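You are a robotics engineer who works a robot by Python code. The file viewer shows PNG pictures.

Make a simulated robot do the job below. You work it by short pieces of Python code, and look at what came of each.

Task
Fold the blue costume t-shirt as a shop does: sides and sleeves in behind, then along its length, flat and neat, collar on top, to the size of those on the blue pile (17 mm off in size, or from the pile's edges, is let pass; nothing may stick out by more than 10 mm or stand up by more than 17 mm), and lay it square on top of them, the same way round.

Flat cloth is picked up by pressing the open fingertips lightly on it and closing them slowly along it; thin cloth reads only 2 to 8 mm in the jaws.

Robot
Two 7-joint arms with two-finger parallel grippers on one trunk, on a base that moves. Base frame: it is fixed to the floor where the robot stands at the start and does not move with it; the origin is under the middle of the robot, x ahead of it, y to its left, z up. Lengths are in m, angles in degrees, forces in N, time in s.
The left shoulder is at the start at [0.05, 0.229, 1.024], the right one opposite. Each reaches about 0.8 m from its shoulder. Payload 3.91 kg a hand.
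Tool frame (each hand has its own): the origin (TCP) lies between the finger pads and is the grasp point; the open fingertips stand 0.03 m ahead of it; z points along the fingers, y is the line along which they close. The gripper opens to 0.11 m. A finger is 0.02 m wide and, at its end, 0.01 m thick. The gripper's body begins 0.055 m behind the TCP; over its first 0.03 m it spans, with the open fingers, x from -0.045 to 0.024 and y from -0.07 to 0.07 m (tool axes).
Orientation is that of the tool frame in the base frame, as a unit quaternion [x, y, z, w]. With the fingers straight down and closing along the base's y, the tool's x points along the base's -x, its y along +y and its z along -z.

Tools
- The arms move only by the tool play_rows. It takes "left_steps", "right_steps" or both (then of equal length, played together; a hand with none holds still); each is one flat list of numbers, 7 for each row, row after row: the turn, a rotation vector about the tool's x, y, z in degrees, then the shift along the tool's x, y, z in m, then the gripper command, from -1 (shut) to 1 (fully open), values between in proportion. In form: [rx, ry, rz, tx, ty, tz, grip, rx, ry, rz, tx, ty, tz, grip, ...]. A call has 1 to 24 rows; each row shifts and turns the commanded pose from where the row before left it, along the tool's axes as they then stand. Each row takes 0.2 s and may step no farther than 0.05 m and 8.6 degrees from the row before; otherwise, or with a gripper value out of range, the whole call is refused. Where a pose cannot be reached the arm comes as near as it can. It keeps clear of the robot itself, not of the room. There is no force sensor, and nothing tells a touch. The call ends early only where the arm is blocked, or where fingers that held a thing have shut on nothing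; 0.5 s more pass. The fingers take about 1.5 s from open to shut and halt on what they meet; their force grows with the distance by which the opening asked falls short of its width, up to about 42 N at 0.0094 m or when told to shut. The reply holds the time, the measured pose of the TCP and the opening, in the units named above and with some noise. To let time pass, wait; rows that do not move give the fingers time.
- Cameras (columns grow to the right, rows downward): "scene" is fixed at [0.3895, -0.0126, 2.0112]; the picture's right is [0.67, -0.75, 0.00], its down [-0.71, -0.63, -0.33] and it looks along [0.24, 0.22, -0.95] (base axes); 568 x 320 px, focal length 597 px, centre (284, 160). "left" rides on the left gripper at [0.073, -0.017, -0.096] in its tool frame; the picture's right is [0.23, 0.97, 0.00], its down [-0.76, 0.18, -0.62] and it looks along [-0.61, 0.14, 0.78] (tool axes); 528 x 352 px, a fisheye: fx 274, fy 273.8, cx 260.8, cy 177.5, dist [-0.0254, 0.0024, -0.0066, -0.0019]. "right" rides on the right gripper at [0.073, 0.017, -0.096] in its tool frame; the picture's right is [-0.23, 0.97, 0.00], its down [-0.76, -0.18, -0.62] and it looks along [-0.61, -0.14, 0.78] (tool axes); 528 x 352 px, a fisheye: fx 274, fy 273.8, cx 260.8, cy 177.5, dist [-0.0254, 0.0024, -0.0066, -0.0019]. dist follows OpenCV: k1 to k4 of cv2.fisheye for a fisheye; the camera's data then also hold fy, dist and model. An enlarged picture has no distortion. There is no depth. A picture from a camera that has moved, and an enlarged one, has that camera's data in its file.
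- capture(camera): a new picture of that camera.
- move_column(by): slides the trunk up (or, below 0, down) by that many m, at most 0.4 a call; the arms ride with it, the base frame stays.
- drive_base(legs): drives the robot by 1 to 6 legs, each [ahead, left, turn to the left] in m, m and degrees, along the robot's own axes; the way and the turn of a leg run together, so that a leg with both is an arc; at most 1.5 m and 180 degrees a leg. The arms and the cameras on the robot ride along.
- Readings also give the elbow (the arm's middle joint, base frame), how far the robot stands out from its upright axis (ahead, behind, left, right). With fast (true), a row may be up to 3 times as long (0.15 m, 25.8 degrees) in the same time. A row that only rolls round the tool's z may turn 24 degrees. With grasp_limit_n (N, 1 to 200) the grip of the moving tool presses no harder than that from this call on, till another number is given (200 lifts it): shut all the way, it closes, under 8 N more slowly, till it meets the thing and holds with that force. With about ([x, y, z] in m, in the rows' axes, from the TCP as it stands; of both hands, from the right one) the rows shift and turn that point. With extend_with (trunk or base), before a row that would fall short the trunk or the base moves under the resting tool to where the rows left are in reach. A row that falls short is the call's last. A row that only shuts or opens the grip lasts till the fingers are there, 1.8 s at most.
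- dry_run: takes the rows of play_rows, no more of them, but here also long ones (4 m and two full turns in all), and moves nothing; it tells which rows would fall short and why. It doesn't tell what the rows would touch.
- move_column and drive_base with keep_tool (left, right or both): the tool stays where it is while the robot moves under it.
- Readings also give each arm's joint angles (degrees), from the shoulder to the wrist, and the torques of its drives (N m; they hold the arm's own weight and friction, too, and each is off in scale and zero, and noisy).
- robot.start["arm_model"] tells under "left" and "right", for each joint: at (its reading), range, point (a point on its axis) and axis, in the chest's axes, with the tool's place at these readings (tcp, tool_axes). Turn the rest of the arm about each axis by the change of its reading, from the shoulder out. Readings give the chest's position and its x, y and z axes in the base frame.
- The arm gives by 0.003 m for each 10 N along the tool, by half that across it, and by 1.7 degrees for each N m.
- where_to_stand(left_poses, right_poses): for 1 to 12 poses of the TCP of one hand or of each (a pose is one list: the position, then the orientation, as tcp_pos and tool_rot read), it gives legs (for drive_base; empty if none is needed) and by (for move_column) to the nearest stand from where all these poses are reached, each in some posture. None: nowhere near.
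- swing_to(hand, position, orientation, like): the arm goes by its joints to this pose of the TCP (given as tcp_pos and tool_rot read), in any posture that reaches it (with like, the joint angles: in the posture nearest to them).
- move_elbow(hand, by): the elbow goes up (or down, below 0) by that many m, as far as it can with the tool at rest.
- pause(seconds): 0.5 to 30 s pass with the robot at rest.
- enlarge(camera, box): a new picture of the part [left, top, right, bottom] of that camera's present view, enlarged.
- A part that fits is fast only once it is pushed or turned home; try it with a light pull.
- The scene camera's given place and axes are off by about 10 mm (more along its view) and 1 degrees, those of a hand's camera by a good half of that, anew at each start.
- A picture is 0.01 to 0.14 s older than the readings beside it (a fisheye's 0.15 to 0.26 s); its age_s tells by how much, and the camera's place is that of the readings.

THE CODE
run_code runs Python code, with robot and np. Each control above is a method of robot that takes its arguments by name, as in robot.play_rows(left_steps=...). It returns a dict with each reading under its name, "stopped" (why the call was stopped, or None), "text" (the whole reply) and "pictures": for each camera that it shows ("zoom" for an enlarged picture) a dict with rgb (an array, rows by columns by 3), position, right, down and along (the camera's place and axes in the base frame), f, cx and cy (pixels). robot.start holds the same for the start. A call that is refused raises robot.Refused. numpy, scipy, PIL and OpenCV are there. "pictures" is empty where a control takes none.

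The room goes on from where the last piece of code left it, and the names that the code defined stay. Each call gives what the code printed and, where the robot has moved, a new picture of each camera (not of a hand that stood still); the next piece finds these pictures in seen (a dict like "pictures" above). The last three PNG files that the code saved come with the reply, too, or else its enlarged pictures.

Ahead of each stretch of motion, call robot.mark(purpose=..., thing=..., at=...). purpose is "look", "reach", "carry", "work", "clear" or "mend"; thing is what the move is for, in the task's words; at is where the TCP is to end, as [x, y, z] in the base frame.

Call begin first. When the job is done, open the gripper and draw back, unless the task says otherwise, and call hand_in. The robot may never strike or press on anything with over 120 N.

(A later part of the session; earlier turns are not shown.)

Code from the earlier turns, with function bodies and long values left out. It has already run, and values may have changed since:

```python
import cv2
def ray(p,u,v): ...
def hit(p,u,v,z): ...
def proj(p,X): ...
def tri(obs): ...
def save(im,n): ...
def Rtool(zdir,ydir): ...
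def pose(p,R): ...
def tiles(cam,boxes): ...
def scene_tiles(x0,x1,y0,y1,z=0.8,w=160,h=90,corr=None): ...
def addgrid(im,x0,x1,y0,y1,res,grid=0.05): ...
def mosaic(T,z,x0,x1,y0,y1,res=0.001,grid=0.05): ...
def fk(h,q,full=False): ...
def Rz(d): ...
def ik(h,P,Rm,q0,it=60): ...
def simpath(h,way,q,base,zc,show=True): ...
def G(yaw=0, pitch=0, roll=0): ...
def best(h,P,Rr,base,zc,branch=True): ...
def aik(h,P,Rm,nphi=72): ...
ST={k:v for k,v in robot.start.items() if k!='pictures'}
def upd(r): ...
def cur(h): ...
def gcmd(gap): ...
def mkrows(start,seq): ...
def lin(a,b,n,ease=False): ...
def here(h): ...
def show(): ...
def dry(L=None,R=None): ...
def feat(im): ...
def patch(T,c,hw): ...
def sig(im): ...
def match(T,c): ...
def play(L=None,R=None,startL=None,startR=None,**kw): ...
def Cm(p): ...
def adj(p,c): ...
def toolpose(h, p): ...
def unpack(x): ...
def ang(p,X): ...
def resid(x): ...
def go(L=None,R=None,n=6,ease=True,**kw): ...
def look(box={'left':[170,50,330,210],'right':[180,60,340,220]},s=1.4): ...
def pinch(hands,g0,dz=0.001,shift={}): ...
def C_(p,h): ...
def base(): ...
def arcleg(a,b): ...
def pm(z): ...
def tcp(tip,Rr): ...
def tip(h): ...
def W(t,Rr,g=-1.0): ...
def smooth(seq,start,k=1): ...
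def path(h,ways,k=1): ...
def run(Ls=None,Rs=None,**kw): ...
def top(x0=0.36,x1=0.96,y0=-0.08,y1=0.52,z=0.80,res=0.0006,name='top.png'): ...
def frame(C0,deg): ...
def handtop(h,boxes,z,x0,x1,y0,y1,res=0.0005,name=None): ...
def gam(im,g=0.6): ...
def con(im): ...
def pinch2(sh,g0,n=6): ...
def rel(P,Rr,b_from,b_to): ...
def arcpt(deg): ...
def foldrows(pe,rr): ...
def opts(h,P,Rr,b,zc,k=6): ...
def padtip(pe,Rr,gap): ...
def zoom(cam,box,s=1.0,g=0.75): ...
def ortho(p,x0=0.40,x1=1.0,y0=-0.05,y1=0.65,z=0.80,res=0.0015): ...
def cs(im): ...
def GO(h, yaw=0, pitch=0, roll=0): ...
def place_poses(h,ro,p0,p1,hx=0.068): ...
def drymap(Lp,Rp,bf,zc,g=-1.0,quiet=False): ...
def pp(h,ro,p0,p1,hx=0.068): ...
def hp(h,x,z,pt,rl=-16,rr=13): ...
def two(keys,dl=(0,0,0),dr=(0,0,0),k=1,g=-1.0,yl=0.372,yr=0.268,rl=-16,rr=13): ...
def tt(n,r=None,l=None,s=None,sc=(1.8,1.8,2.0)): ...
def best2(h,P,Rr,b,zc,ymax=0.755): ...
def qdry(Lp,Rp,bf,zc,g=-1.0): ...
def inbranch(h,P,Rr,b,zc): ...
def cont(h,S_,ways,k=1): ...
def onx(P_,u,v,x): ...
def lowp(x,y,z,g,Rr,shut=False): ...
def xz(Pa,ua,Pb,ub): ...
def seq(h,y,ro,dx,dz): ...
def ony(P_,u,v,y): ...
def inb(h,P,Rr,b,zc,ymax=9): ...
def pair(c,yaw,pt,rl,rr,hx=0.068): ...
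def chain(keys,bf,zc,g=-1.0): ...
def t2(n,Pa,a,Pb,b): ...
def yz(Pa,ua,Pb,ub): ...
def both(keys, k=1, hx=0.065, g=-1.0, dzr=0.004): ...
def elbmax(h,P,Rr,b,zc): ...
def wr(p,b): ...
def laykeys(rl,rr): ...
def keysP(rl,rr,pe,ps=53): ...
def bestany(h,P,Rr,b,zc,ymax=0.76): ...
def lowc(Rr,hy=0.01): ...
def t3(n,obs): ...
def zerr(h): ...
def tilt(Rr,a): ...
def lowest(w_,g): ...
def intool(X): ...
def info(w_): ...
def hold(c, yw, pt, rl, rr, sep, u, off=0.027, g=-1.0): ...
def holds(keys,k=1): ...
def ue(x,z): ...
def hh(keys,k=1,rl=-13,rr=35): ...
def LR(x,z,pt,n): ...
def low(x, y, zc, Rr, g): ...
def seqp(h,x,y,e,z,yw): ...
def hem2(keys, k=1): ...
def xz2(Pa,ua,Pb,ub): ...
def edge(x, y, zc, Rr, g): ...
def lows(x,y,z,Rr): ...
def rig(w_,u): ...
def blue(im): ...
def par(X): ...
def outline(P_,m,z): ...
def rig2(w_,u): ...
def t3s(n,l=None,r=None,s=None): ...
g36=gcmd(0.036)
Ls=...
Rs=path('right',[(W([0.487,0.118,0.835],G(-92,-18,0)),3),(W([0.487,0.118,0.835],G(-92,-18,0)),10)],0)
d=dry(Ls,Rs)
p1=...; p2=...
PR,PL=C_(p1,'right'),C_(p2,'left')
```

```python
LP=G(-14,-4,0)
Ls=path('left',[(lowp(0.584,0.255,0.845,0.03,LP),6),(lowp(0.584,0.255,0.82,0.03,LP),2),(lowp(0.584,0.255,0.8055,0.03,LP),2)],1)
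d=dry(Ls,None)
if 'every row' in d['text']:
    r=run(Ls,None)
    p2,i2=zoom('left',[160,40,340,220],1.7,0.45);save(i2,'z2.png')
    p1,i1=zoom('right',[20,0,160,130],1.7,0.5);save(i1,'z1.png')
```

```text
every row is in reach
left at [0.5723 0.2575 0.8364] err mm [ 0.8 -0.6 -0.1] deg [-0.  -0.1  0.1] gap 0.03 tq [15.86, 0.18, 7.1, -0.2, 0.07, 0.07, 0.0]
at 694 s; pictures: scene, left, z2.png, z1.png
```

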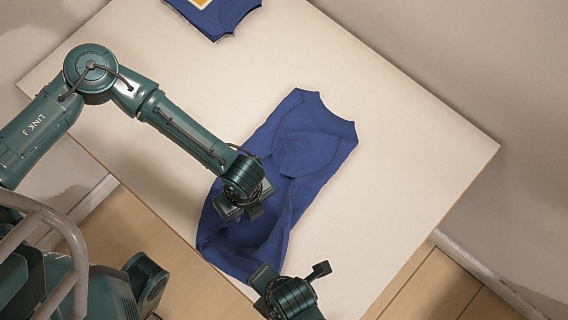

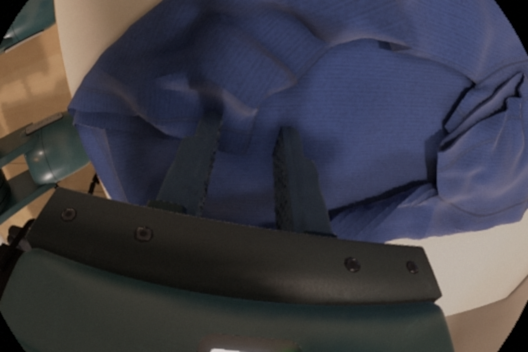

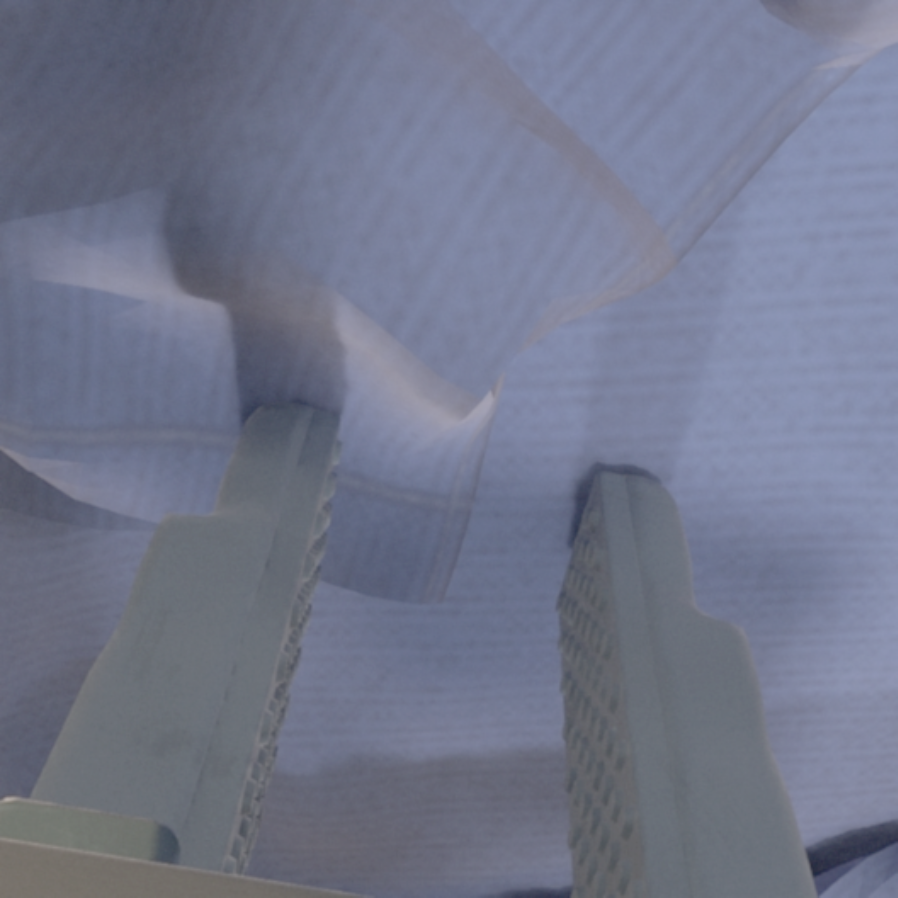

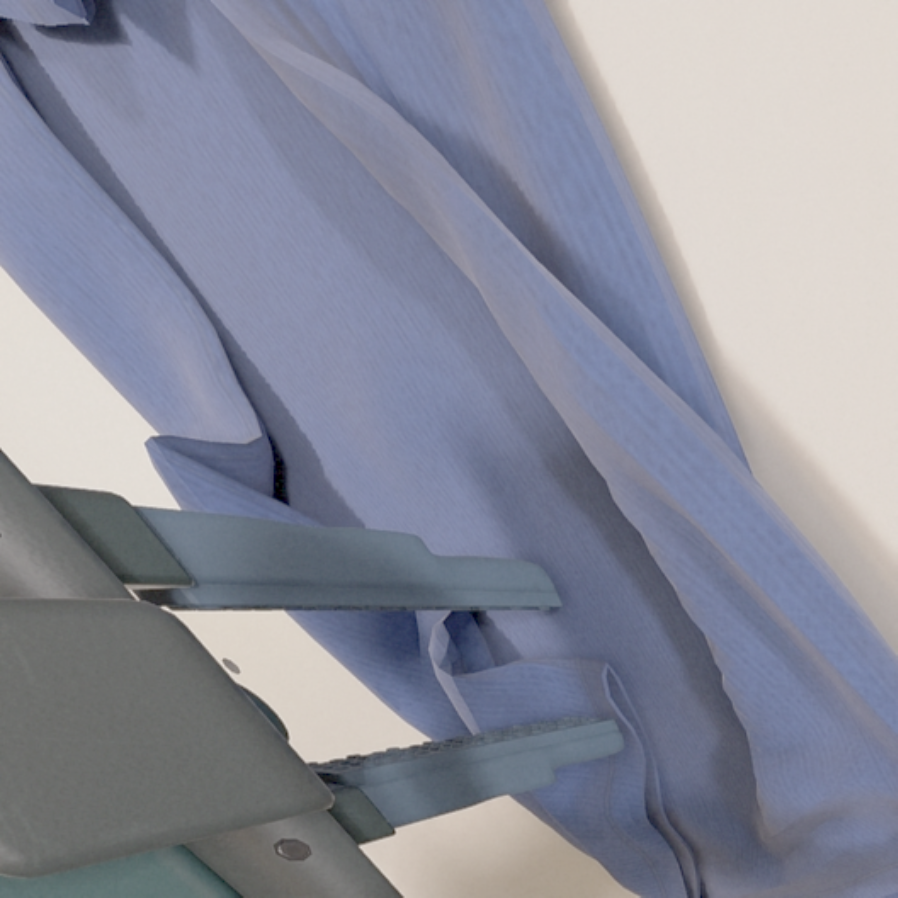

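```python
show();print(tip('left'),tip('right'))
T=top(0.40,0.95,0.03,0.52,0.80,0.0006)
pl=robot.capture(camera='left')['pictures']['left'];pr=robot.capture(camera='right')['pictures']['right']
save(cv2.resize(np.hstack([pl['rgb'],pr['rgb']]),None,fx=1.5,fy=1.5),'h.png')
look()
```

```text
left [0.5723, 0.2575, 0.8364] [0.787, 0.616, -0.021, -0.027] gap 0.03 q [87.9, 9.6, -106.7, 92.5, 90.8, -74.5, -21.3] tq [15.86, 0.18, 7.1, -0.2, 0.07, 0.07, 0.0] elb [0.533, 0.5369, 1.114]
right [0.4874, 0.1087, 0.8641] [0.988, -0.018, 0.004, -0.156] gap 0.0023 q [100.0, 60.6, -121.5, 134.2, -97.8, 52.9, 74.2] tq [4.96, -1.51, 2.78, 0.53, 0.15, -0.35, -0.13] elb [0.391, -0.2159, 1.15]
base [0.1741, 0.2783, -0.1] chest [0.1744, 0.2749, 1.1312] out [0.47, 0.3, 0.32, 0.56] t 694.2
[0.57031045 0.25799878 0.8064702 ] [0.48780527 0.11793579 0.83555992]
at 694 s; pictures: top.png, h.png, look.png
```

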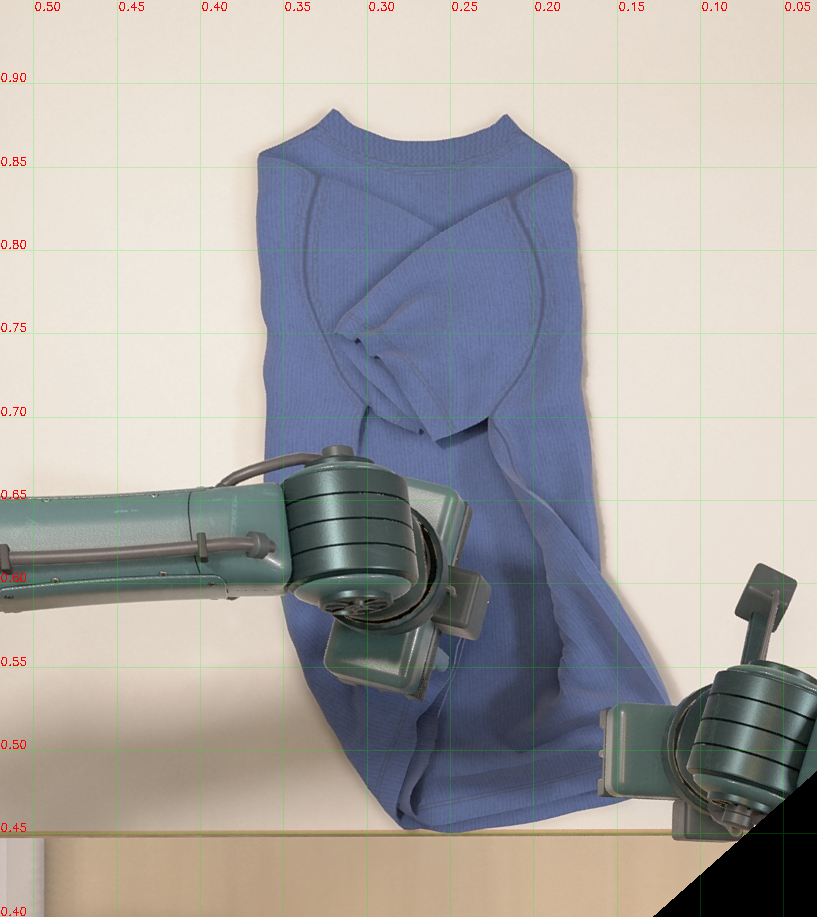

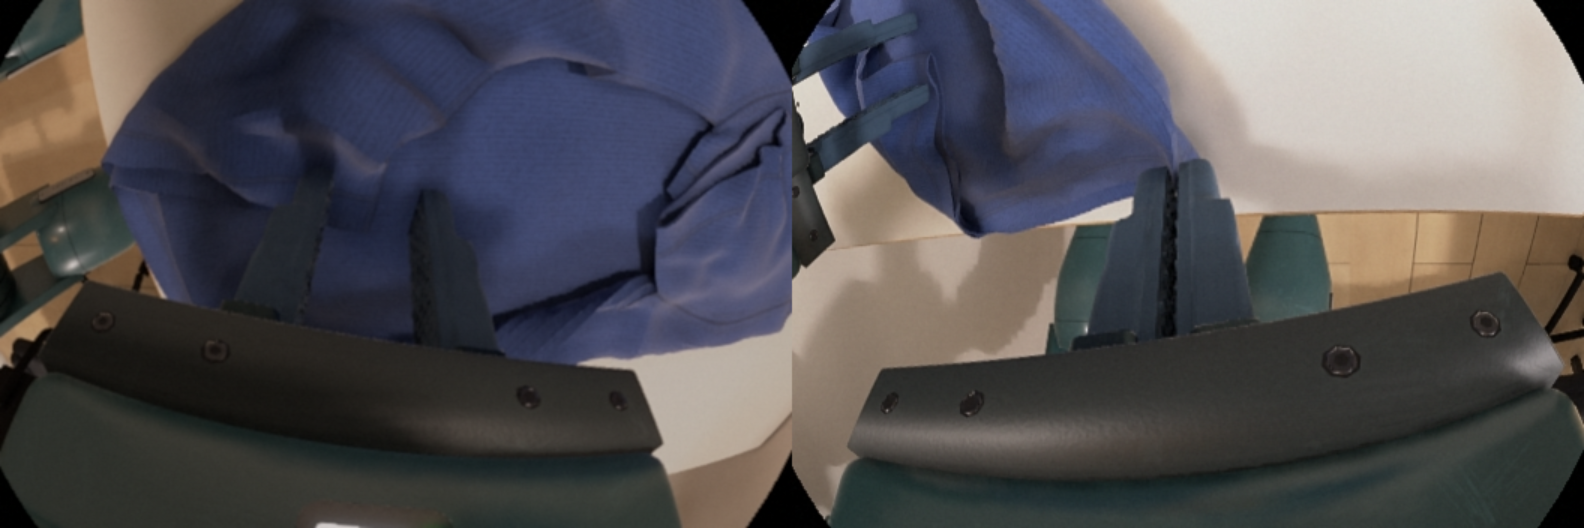

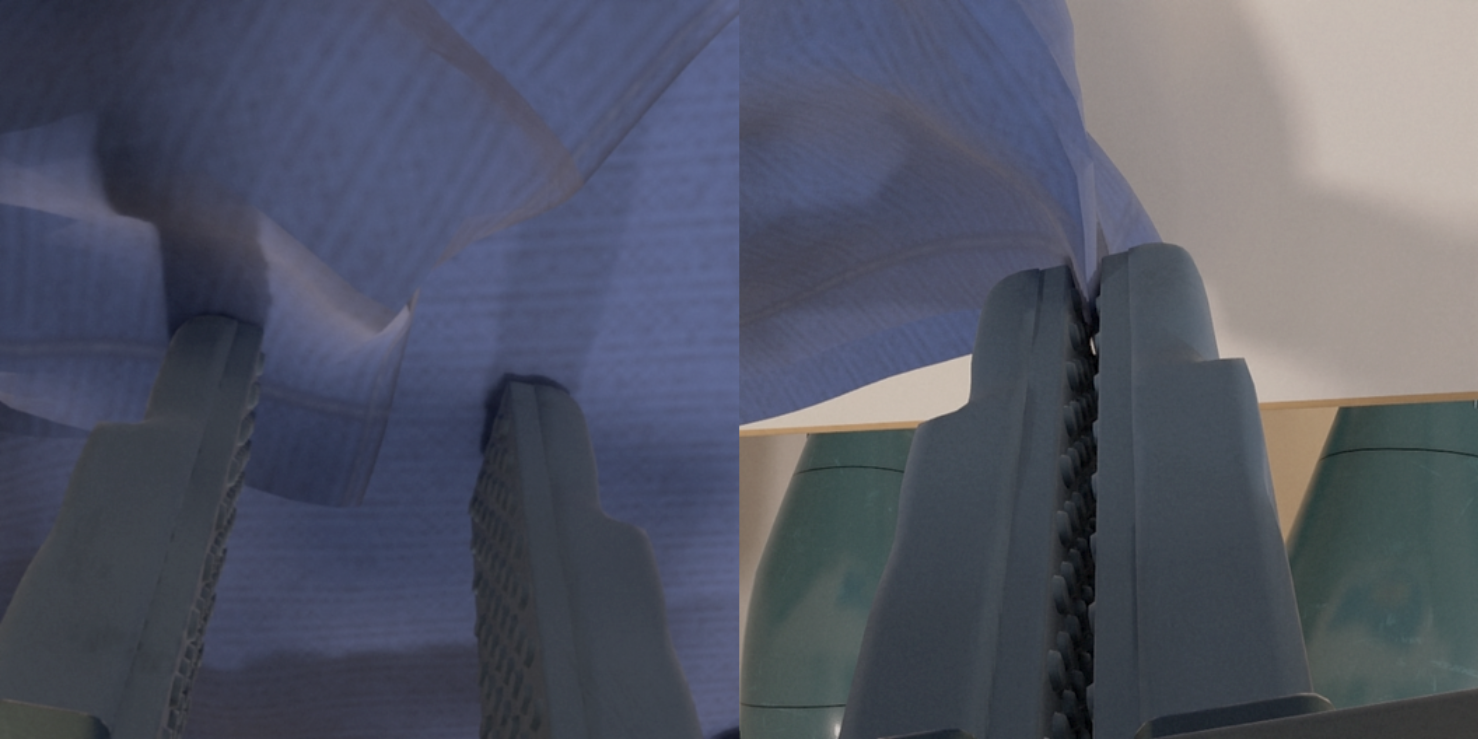

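```python
robot.mark(purpose='mend',thing='blue costume t-shirt (spread the left hem corner)',at=[0.555,0.27,0.865])
Ls=path('left',[(lowp(0.572,0.258,0.8050,0.013,LP),5),(lowp(0.564,0.260,0.8055,0.004,LP,True),1),(lowp(0.5635,0.260,0.806,0.004,LP,True),1)],0)
r=run(Ls,None);print(ST['left_finger_gap'])
if ST['left_finger_gap']>0.0012:
    r=run(path('left',[(W([0.556,0.27,0.835],G(-20,-4,0)),3)],0),None)
p2,i2=zoom('left',[130,20,370,230],1.7,0.5);save(i2,'z2.png')
p1,i1=zoom('right',[0,0,180,150],1.7,0.5);save(i1,'z1.png')
```

```text
left at [0.5645 0.2593 0.8355] err mm [ 0.9 -0.7 -0.6] deg [-0.  -0.2  0.1] gap 0.0011 tq [15.81, 0.53, 7.06, 0.06, 0.18, -0.05, -0.04]
0.0011
at 697 s; pictures: scene, left, z2.png, z1.png
```

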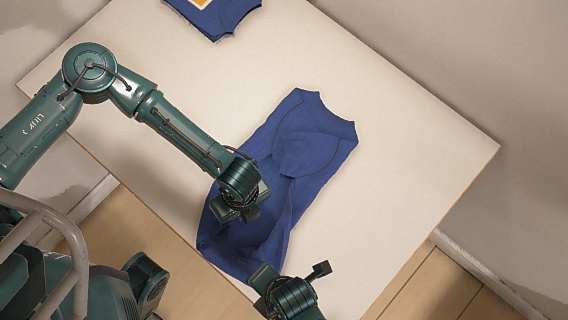

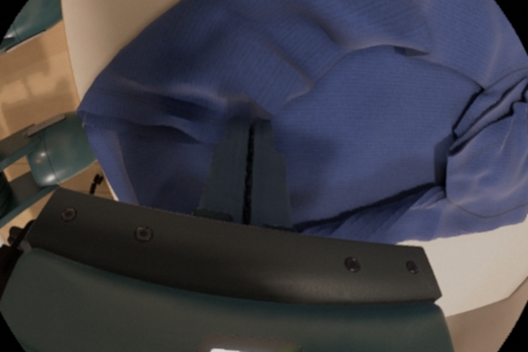

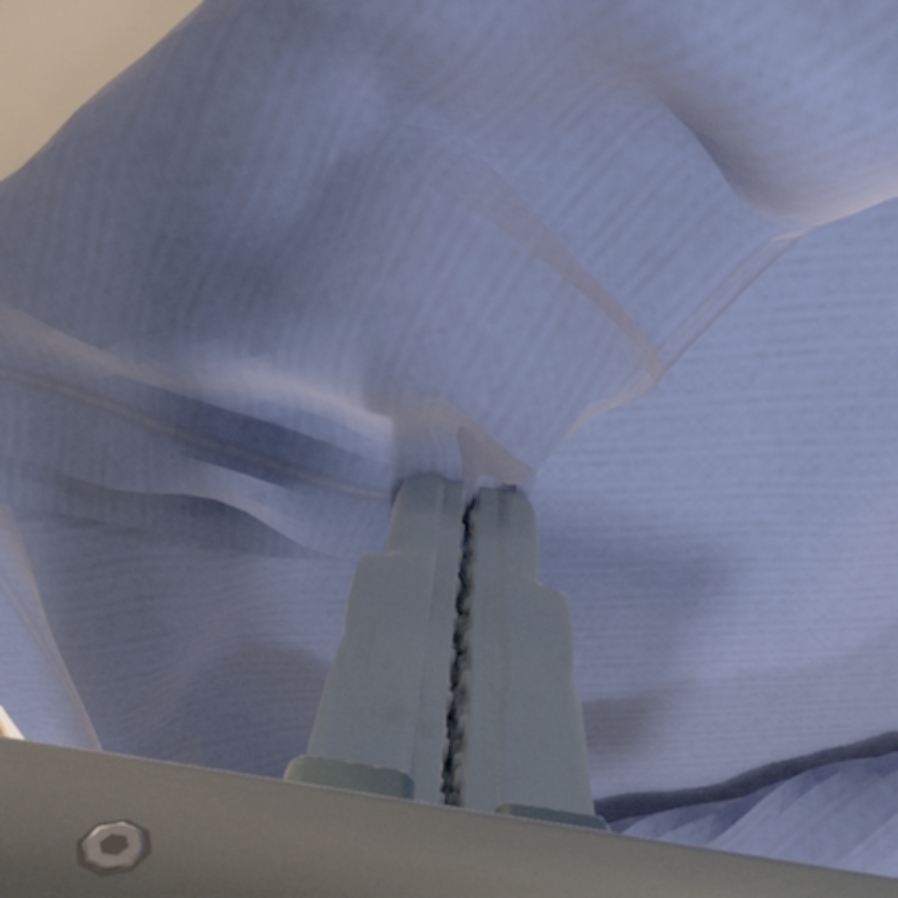

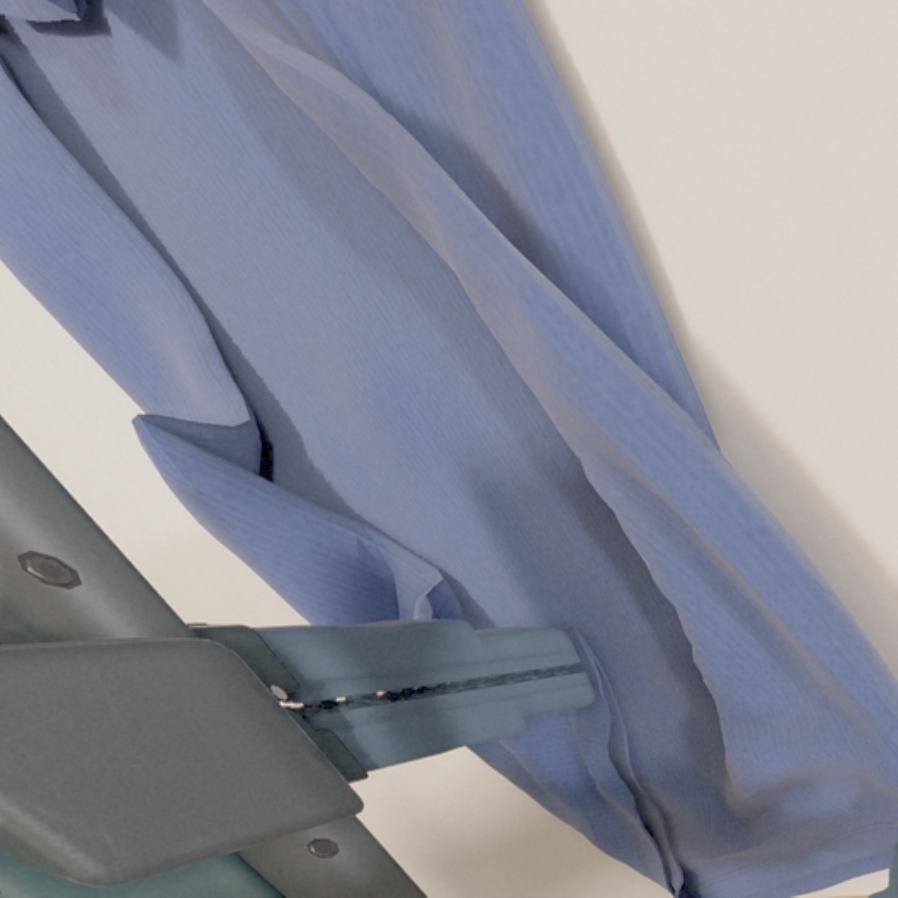

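```python
r=run(path('left',[(W([0.561,0.262,0.822],G(-14,-4,0)),2)],0),None)
p2,i2=zoom('left',[130,20,370,230],1.7,0.5);save(i2,'z2.png')
p1,i1=zoom('right',[20,30,160,150],1.7,0.5);save(i1,'z1.png')
```

```text
left at [0.5637 0.2607 0.8514] err mm [ 0.7 -0.8 -0.5] deg [-0.  -0.1  0.1] gap 0.0011 tq [16.35, 0.85, 7.47, 0.21, 0.16, -0.14, -0.01]
at 697 s; pictures: scene, left, z2.png, z1.png
```

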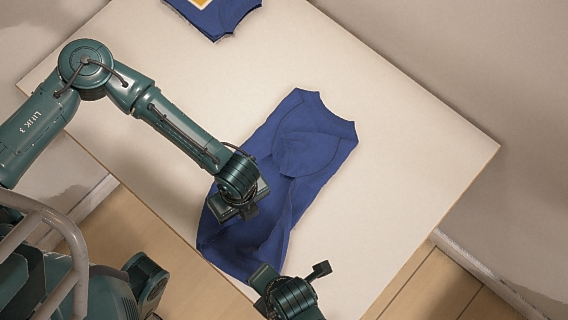

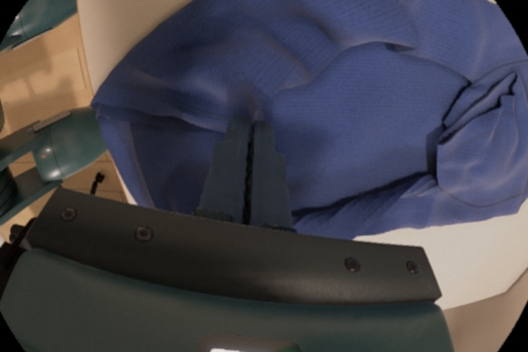

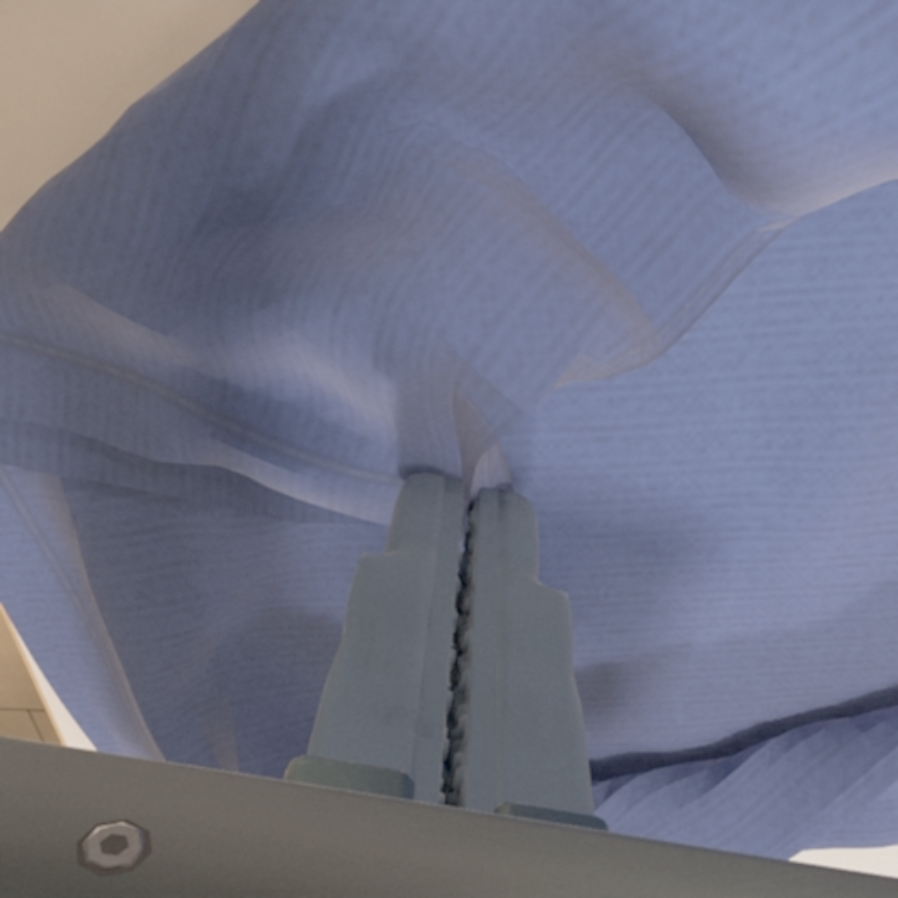

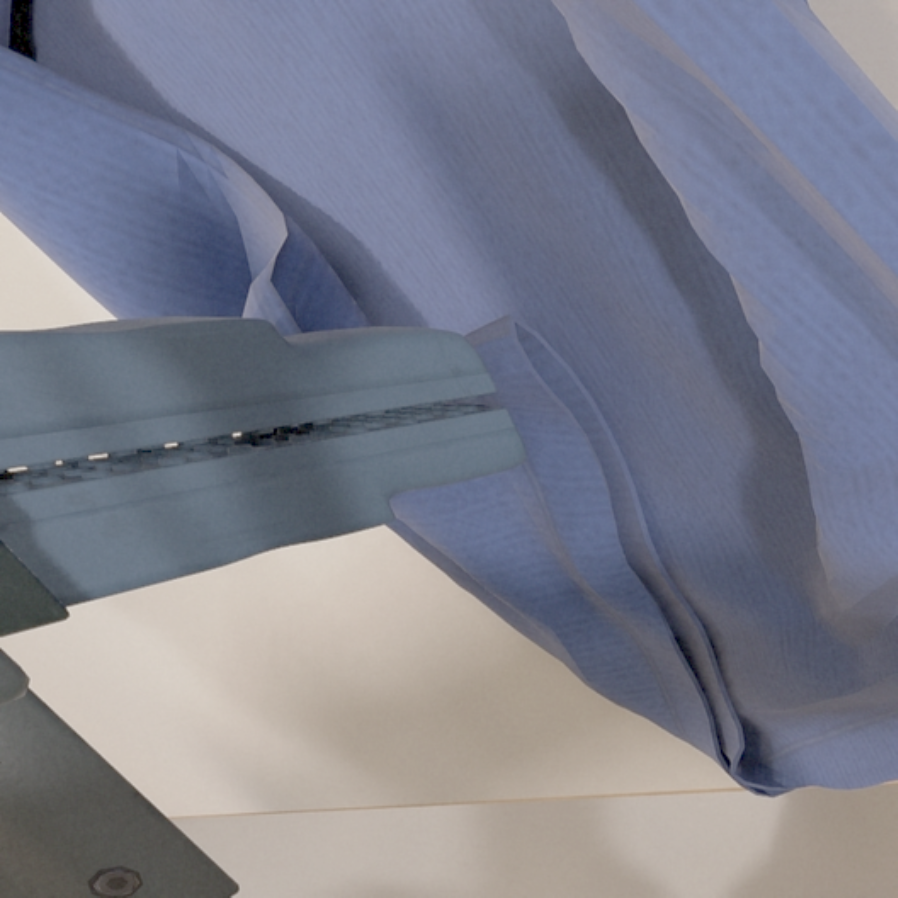

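```python
Ls=path('left',[(W([0.553,0.285,0.862],G(-25,-2,0)),3),(W([0.538,0.33,0.885],G(-45,2,0)),4),(W([0.512,0.37,0.878],G(-70,8,0)),4)],1)
d=dry(Ls,None)
if 'every row' in d['text']:
    r=run(Ls,None);show()
    T=top(0.40,0.95,0.03,0.52,0.803,0.0006)
    look({'left':[130,0,450,230],'right':[0,0,300,200]},1.4)
```

```text
every row is in reach
left at [0.5111 0.3729 0.9068] err mm [ 0.5 -1.  -0.9] deg [-0.  -0.  -0.1] gap 0.0011 tq [12.4, 0.51, 6.95, 0.21, 0.07, 0.24, -0.09]
left [0.5111, 0.3729, 0.9068] [0.982, 0.172, 0.012, 0.069] gap 0.0011 q [96.7, 40.6, -105.1, 129.0, 84.5, -70.7, -71.4] tq [12.4, 0.51, 6.95, 0.21, 0.07, 0.24, -0.09] elb [0.472, 0.6909, 1.156]
right [0.4878, 0.1084, 0.8635] [0.988, -0.018, 0.004, -0.156] gap 0.0023 q [99.7, 60.5, -121.7, 134.1, -98.1, 52.7, 74.2] tq [5.26, -0.9, 2.66, 0.68, 0.32, -0.17, -0.24] elb [0.392, -0.2149, 1.1499]
base [0.1741, 0.2783, -0.1] chest [0.1748, 0.2749, 1.1322] out [0.42, 0.3, 0.48, 0.56] t 700.1
at 700 s; pictures: scene, left, top.png, look.png
```

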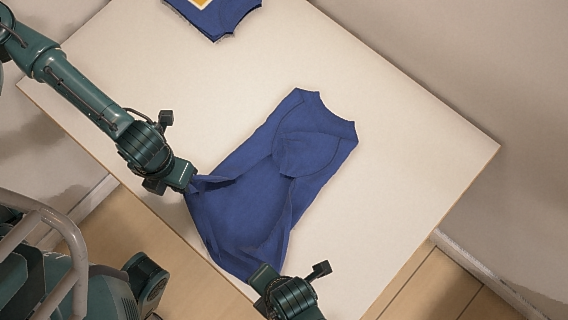

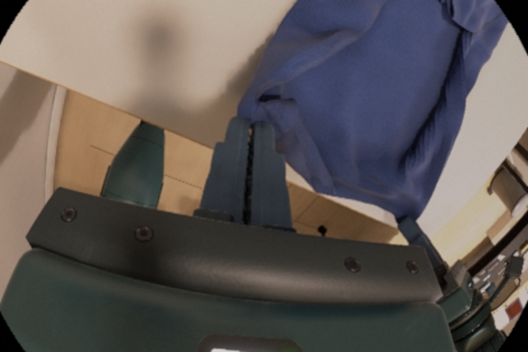

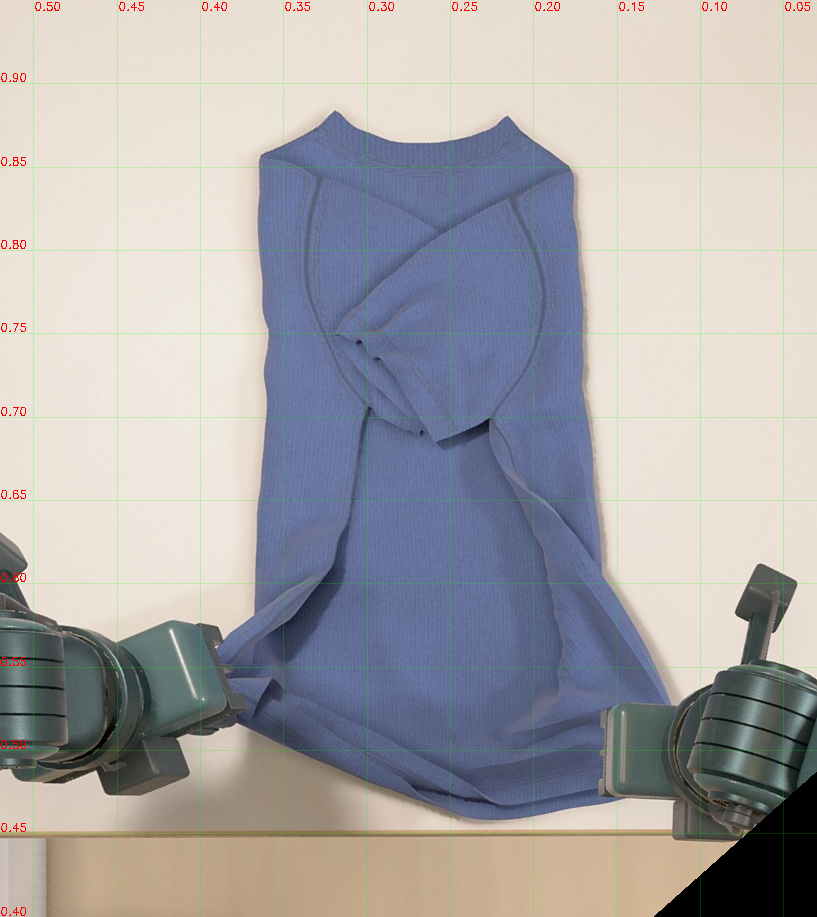

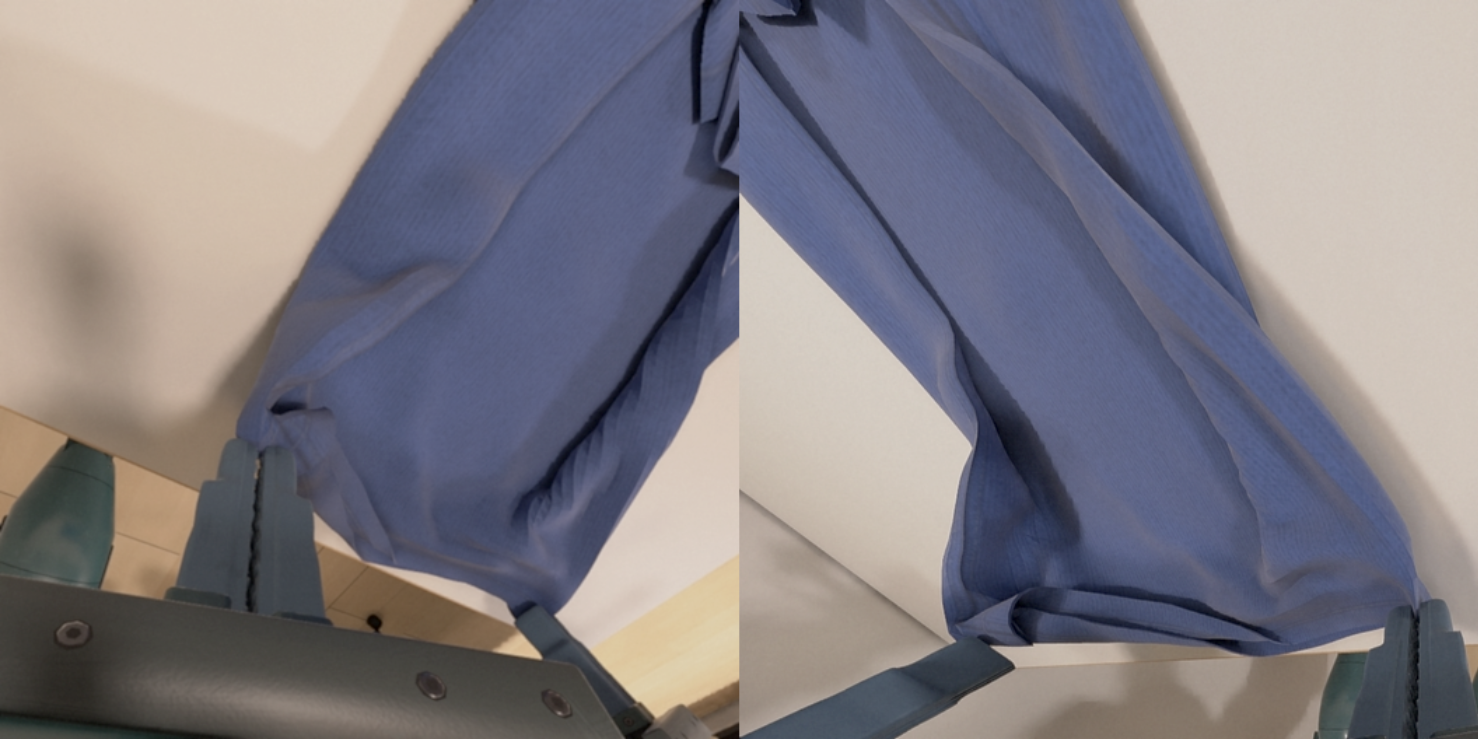

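```python
Ls=path('left',[(W([0.497,0.392,0.862],G(-82,14,0)),3),(W([0.485,0.405,0.842],G(-90,20,0)),3)],1)
d=dry(Ls,None)
if 'every row' in d['text']:
    r=run(Ls,None);show()
    T=top(0.40,0.95,0.03,0.52,0.803,0.0006)
    look({'left':[200,0,480,240],'right':[0,0,300,220]},1.4)
```

```text
every row is in reach
left at [0.4856 0.4155 0.8698] err mm [ 0.6  0.2 -0.4] deg [-0.2 -0.2 -0.1] gap 0.0011 tq [10.79, 0.07, 6.3, 1.07, 0.06, 0.32, 0.0]
left [0.4856, 0.4155, 0.8698] [0.984, -0.001, 0.002, 0.175] gap 0.0011 q [89.3, 58.9, -109.0, 134.3, 80.7, -56.6, -105.0] tq [10.79, 0.07, 6.3, 1.07, 0.06, 0.32, 0.0] elb [0.4009, 0.7601, 1.124]
right [0.4876, 0.1085, 0.8638] [0.988, -0.018, 0.004, -0.156] gap 0.0023 q [99.7, 60.5, -121.6, 134.1, -98.1, 52.7, 74.2] tq [5.52, -1.21, 2.99, 0.65, 0.23, -0.28, -0.17] elb [0.3909, -0.2149, 1.1499]
base [0.1741, 0.2783, -0.1] chest [0.1747, 0.2751, 1.1322] out [0.41, 0.3, 0.55, 0.56] t 702.0
at 702 s; pictures: scene, left, top.png, look.png
```

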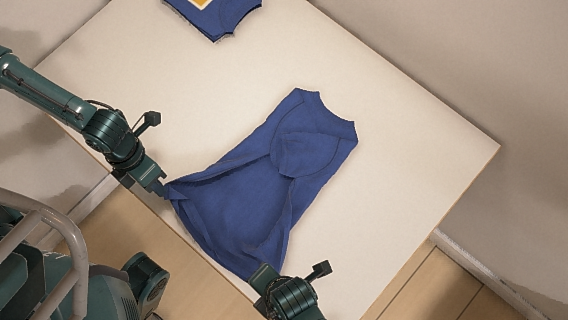

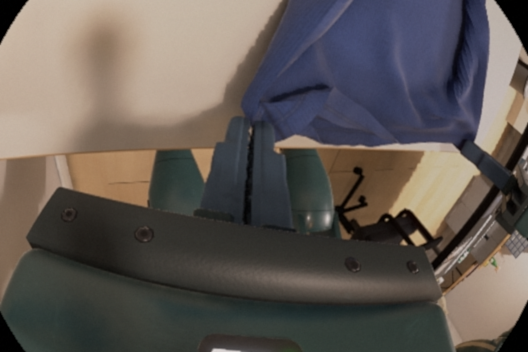

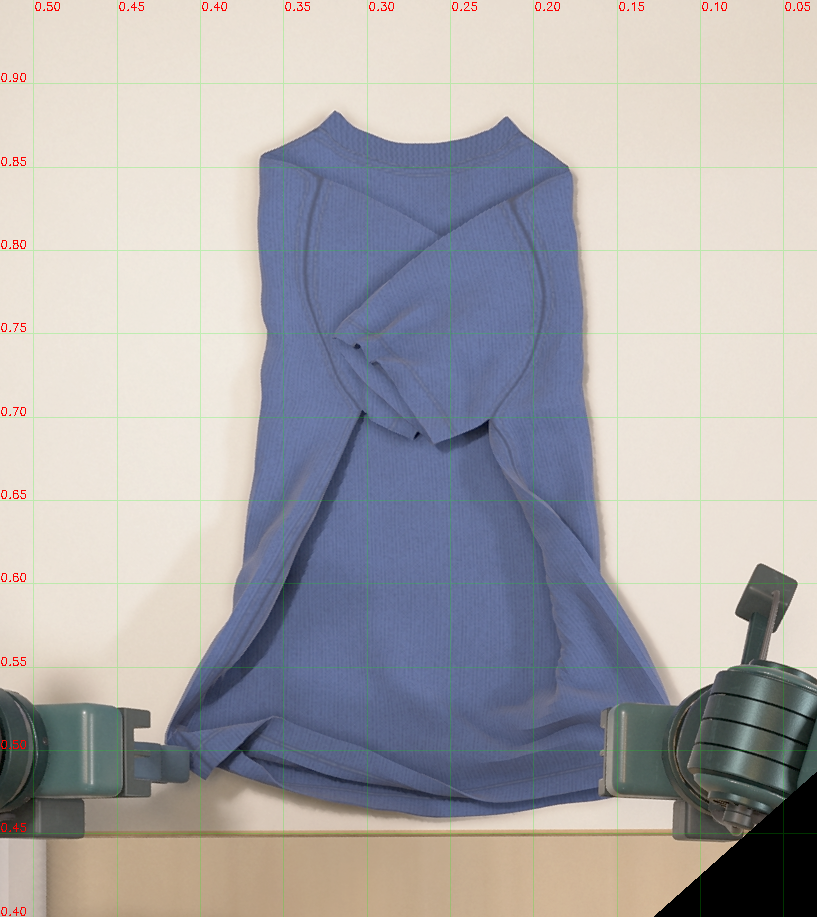

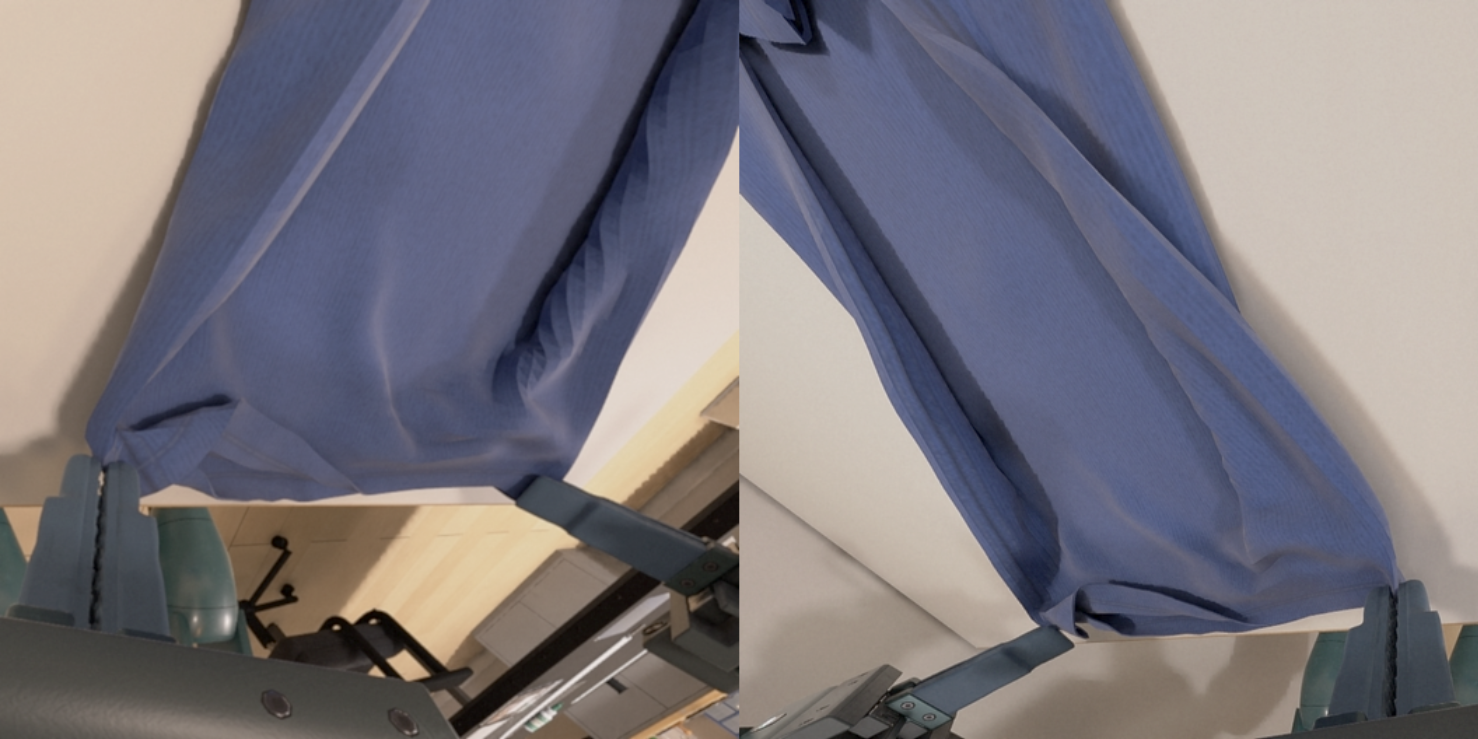

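```python
T=top(0.43,0.60,0.10,0.44,0.806,0.00025)
p2,i2=zoom('left',[230,60,400,160],1.7,0.5);save(i2,'z2.png')
p1,i1=zoom('right',[90,130,230,210],1.7,0.5);save(i1,'z1.png')
```

```text
at 702 s; pictures: top.png, z2.png, z1.png
```

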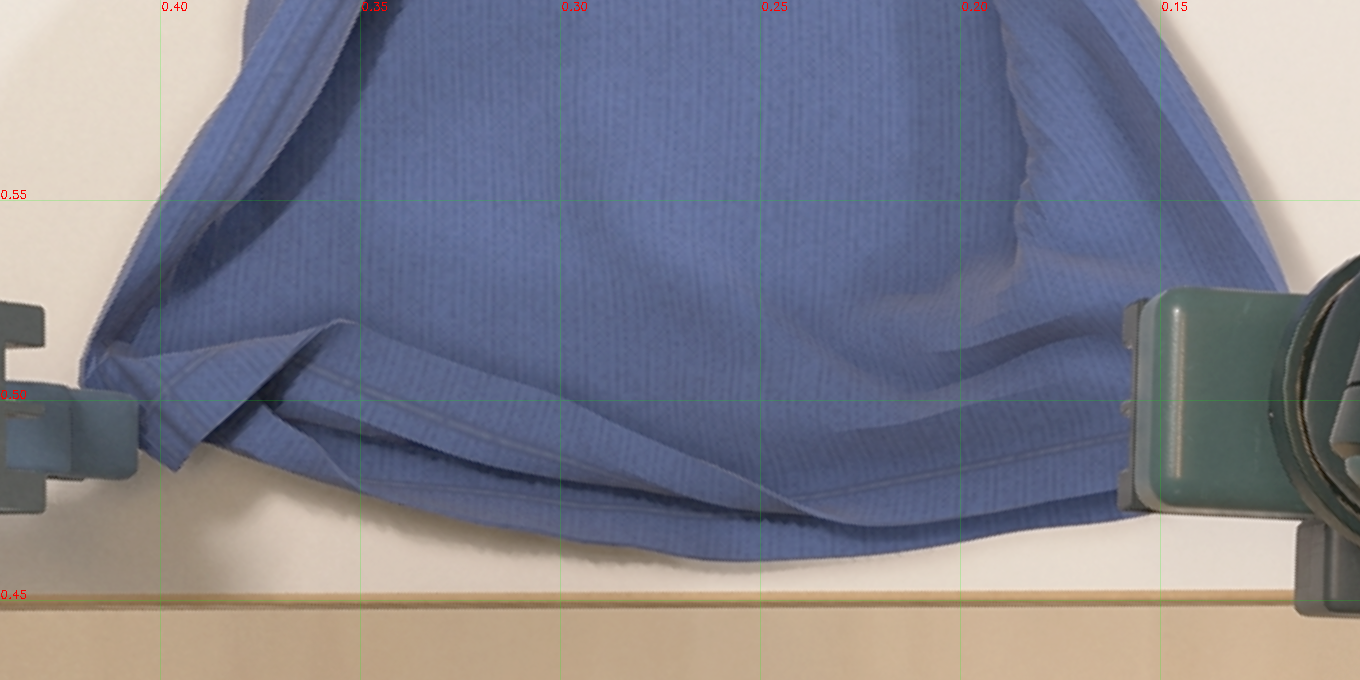

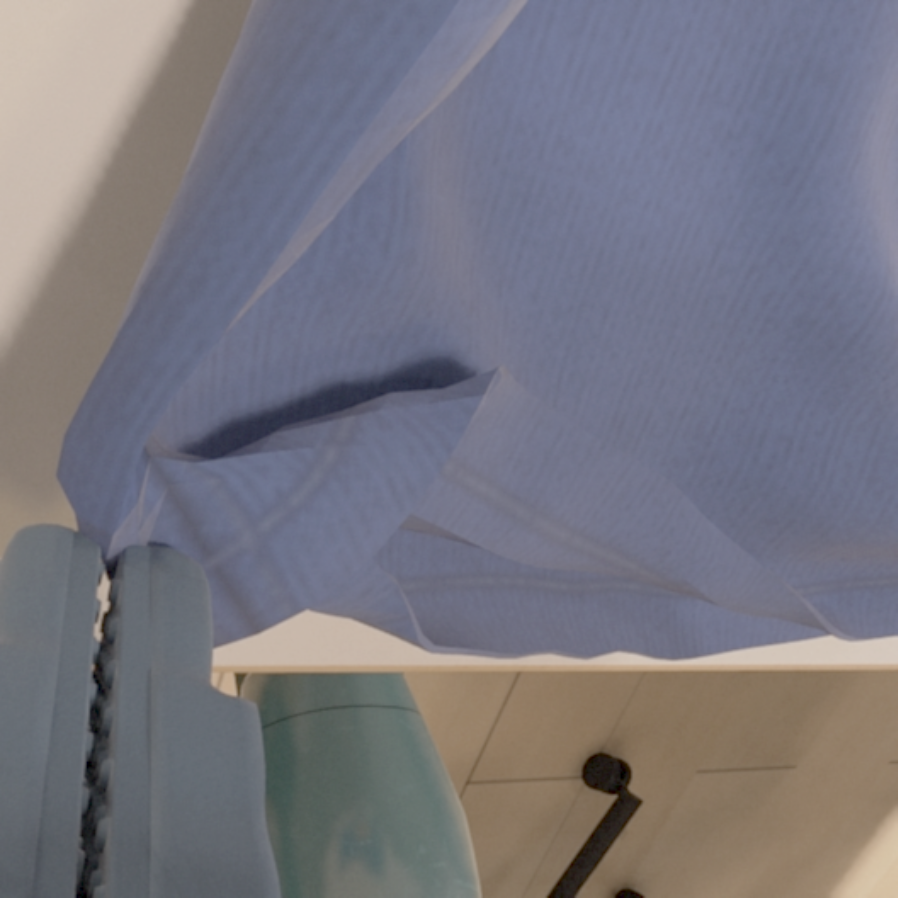

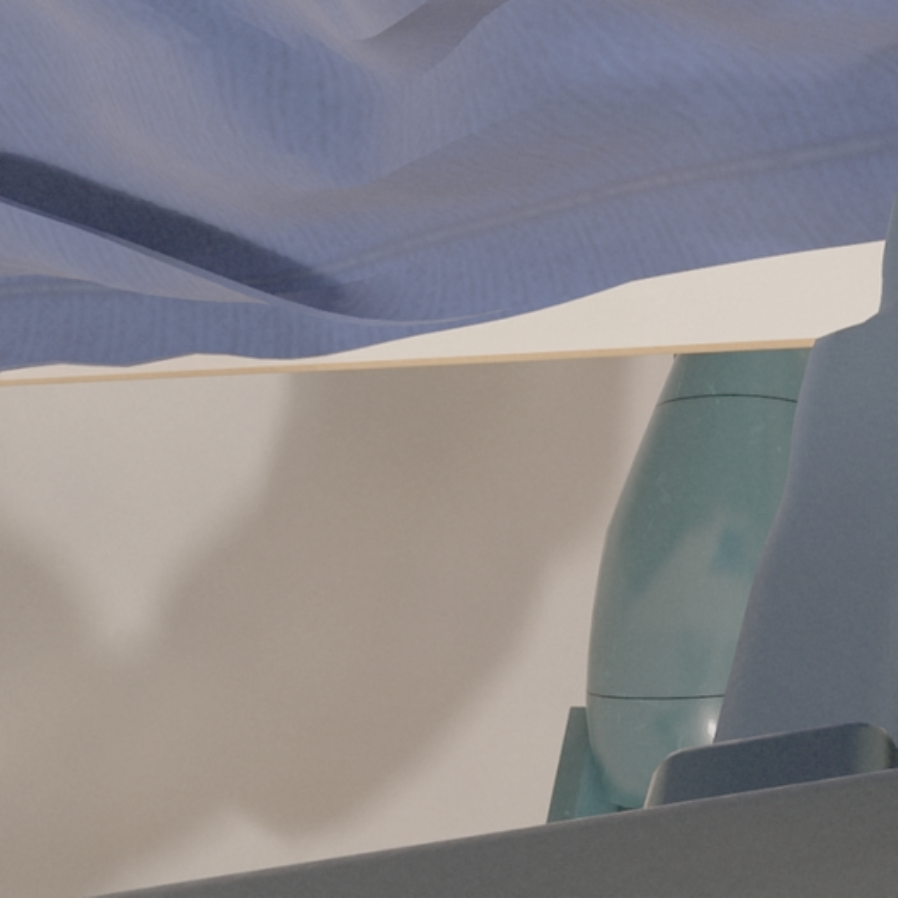

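```python
Ls=path('left',[(W([0.492,0.421,0.838],G(-90,26,0)),4)],0)
Rs=path('right',[(W([0.487,0.108,0.832],G(-92,-22,0)),4)],0)
d=dry(Ls,Rs)
if 'every row' in d['text']:
    r=run(Ls,Rs);show()
    T=top(0.40,0.95,0.03,0.52,0.803,0.0006)
    look({'left':[200,0,480,240],'right':[0,0,300,220]},1.4)
```

```text
every row is in reach
left at [0.4933 0.434  0.865 ] err mm [ 1.3 -0.2  0. ] deg [-0.2  0.   0.1] gap 0.0011 tq [9.41, 1.03, 6.32, 0.77, 0.23, 0.52, -0.08]
right at [0.4878 0.0967 0.8599] err mm [ 1.2 -0.1  0.1] deg [ 0.  -0.1  0.2] gap 0.0023 tq [5.3, -1.21, 3.15, 0.71, 0.29, -0.19, -0.13]
left [0.4933, 0.434, 0.865] [0.974, 0.001, 0.0, 0.227] gap 0.0011 q [87.1, 65.7, -108.9, 131.9, 86.3, -51.0, -117.1] tq [9.41, 1.03, 6.32, 0.77, 0.23, 0.52, -0.08] elb [0.369, 0.779, 1.1189]
right [0.4878, 0.0967, 0.8599] [0.982, -0.015, 0.004, -0.191] gap 0.0023 q [98.5, 65.8, -122.1, 133.4, -95.5, 49.5, 66.2] tq [5.3, -1.21, 3.15, 0.71, 0.29, -0.19, -0.13] elb [0.3671, -0.2301, 1.1431]
base [0.1741, 0.2783, -0.1] chest [0.1748, 0.2752, 1.1322] out [0.42, 0.3, 0.57, 0.57] t 703.5
at 704 s; pictures: scene, right, left, top.png, look.png
```

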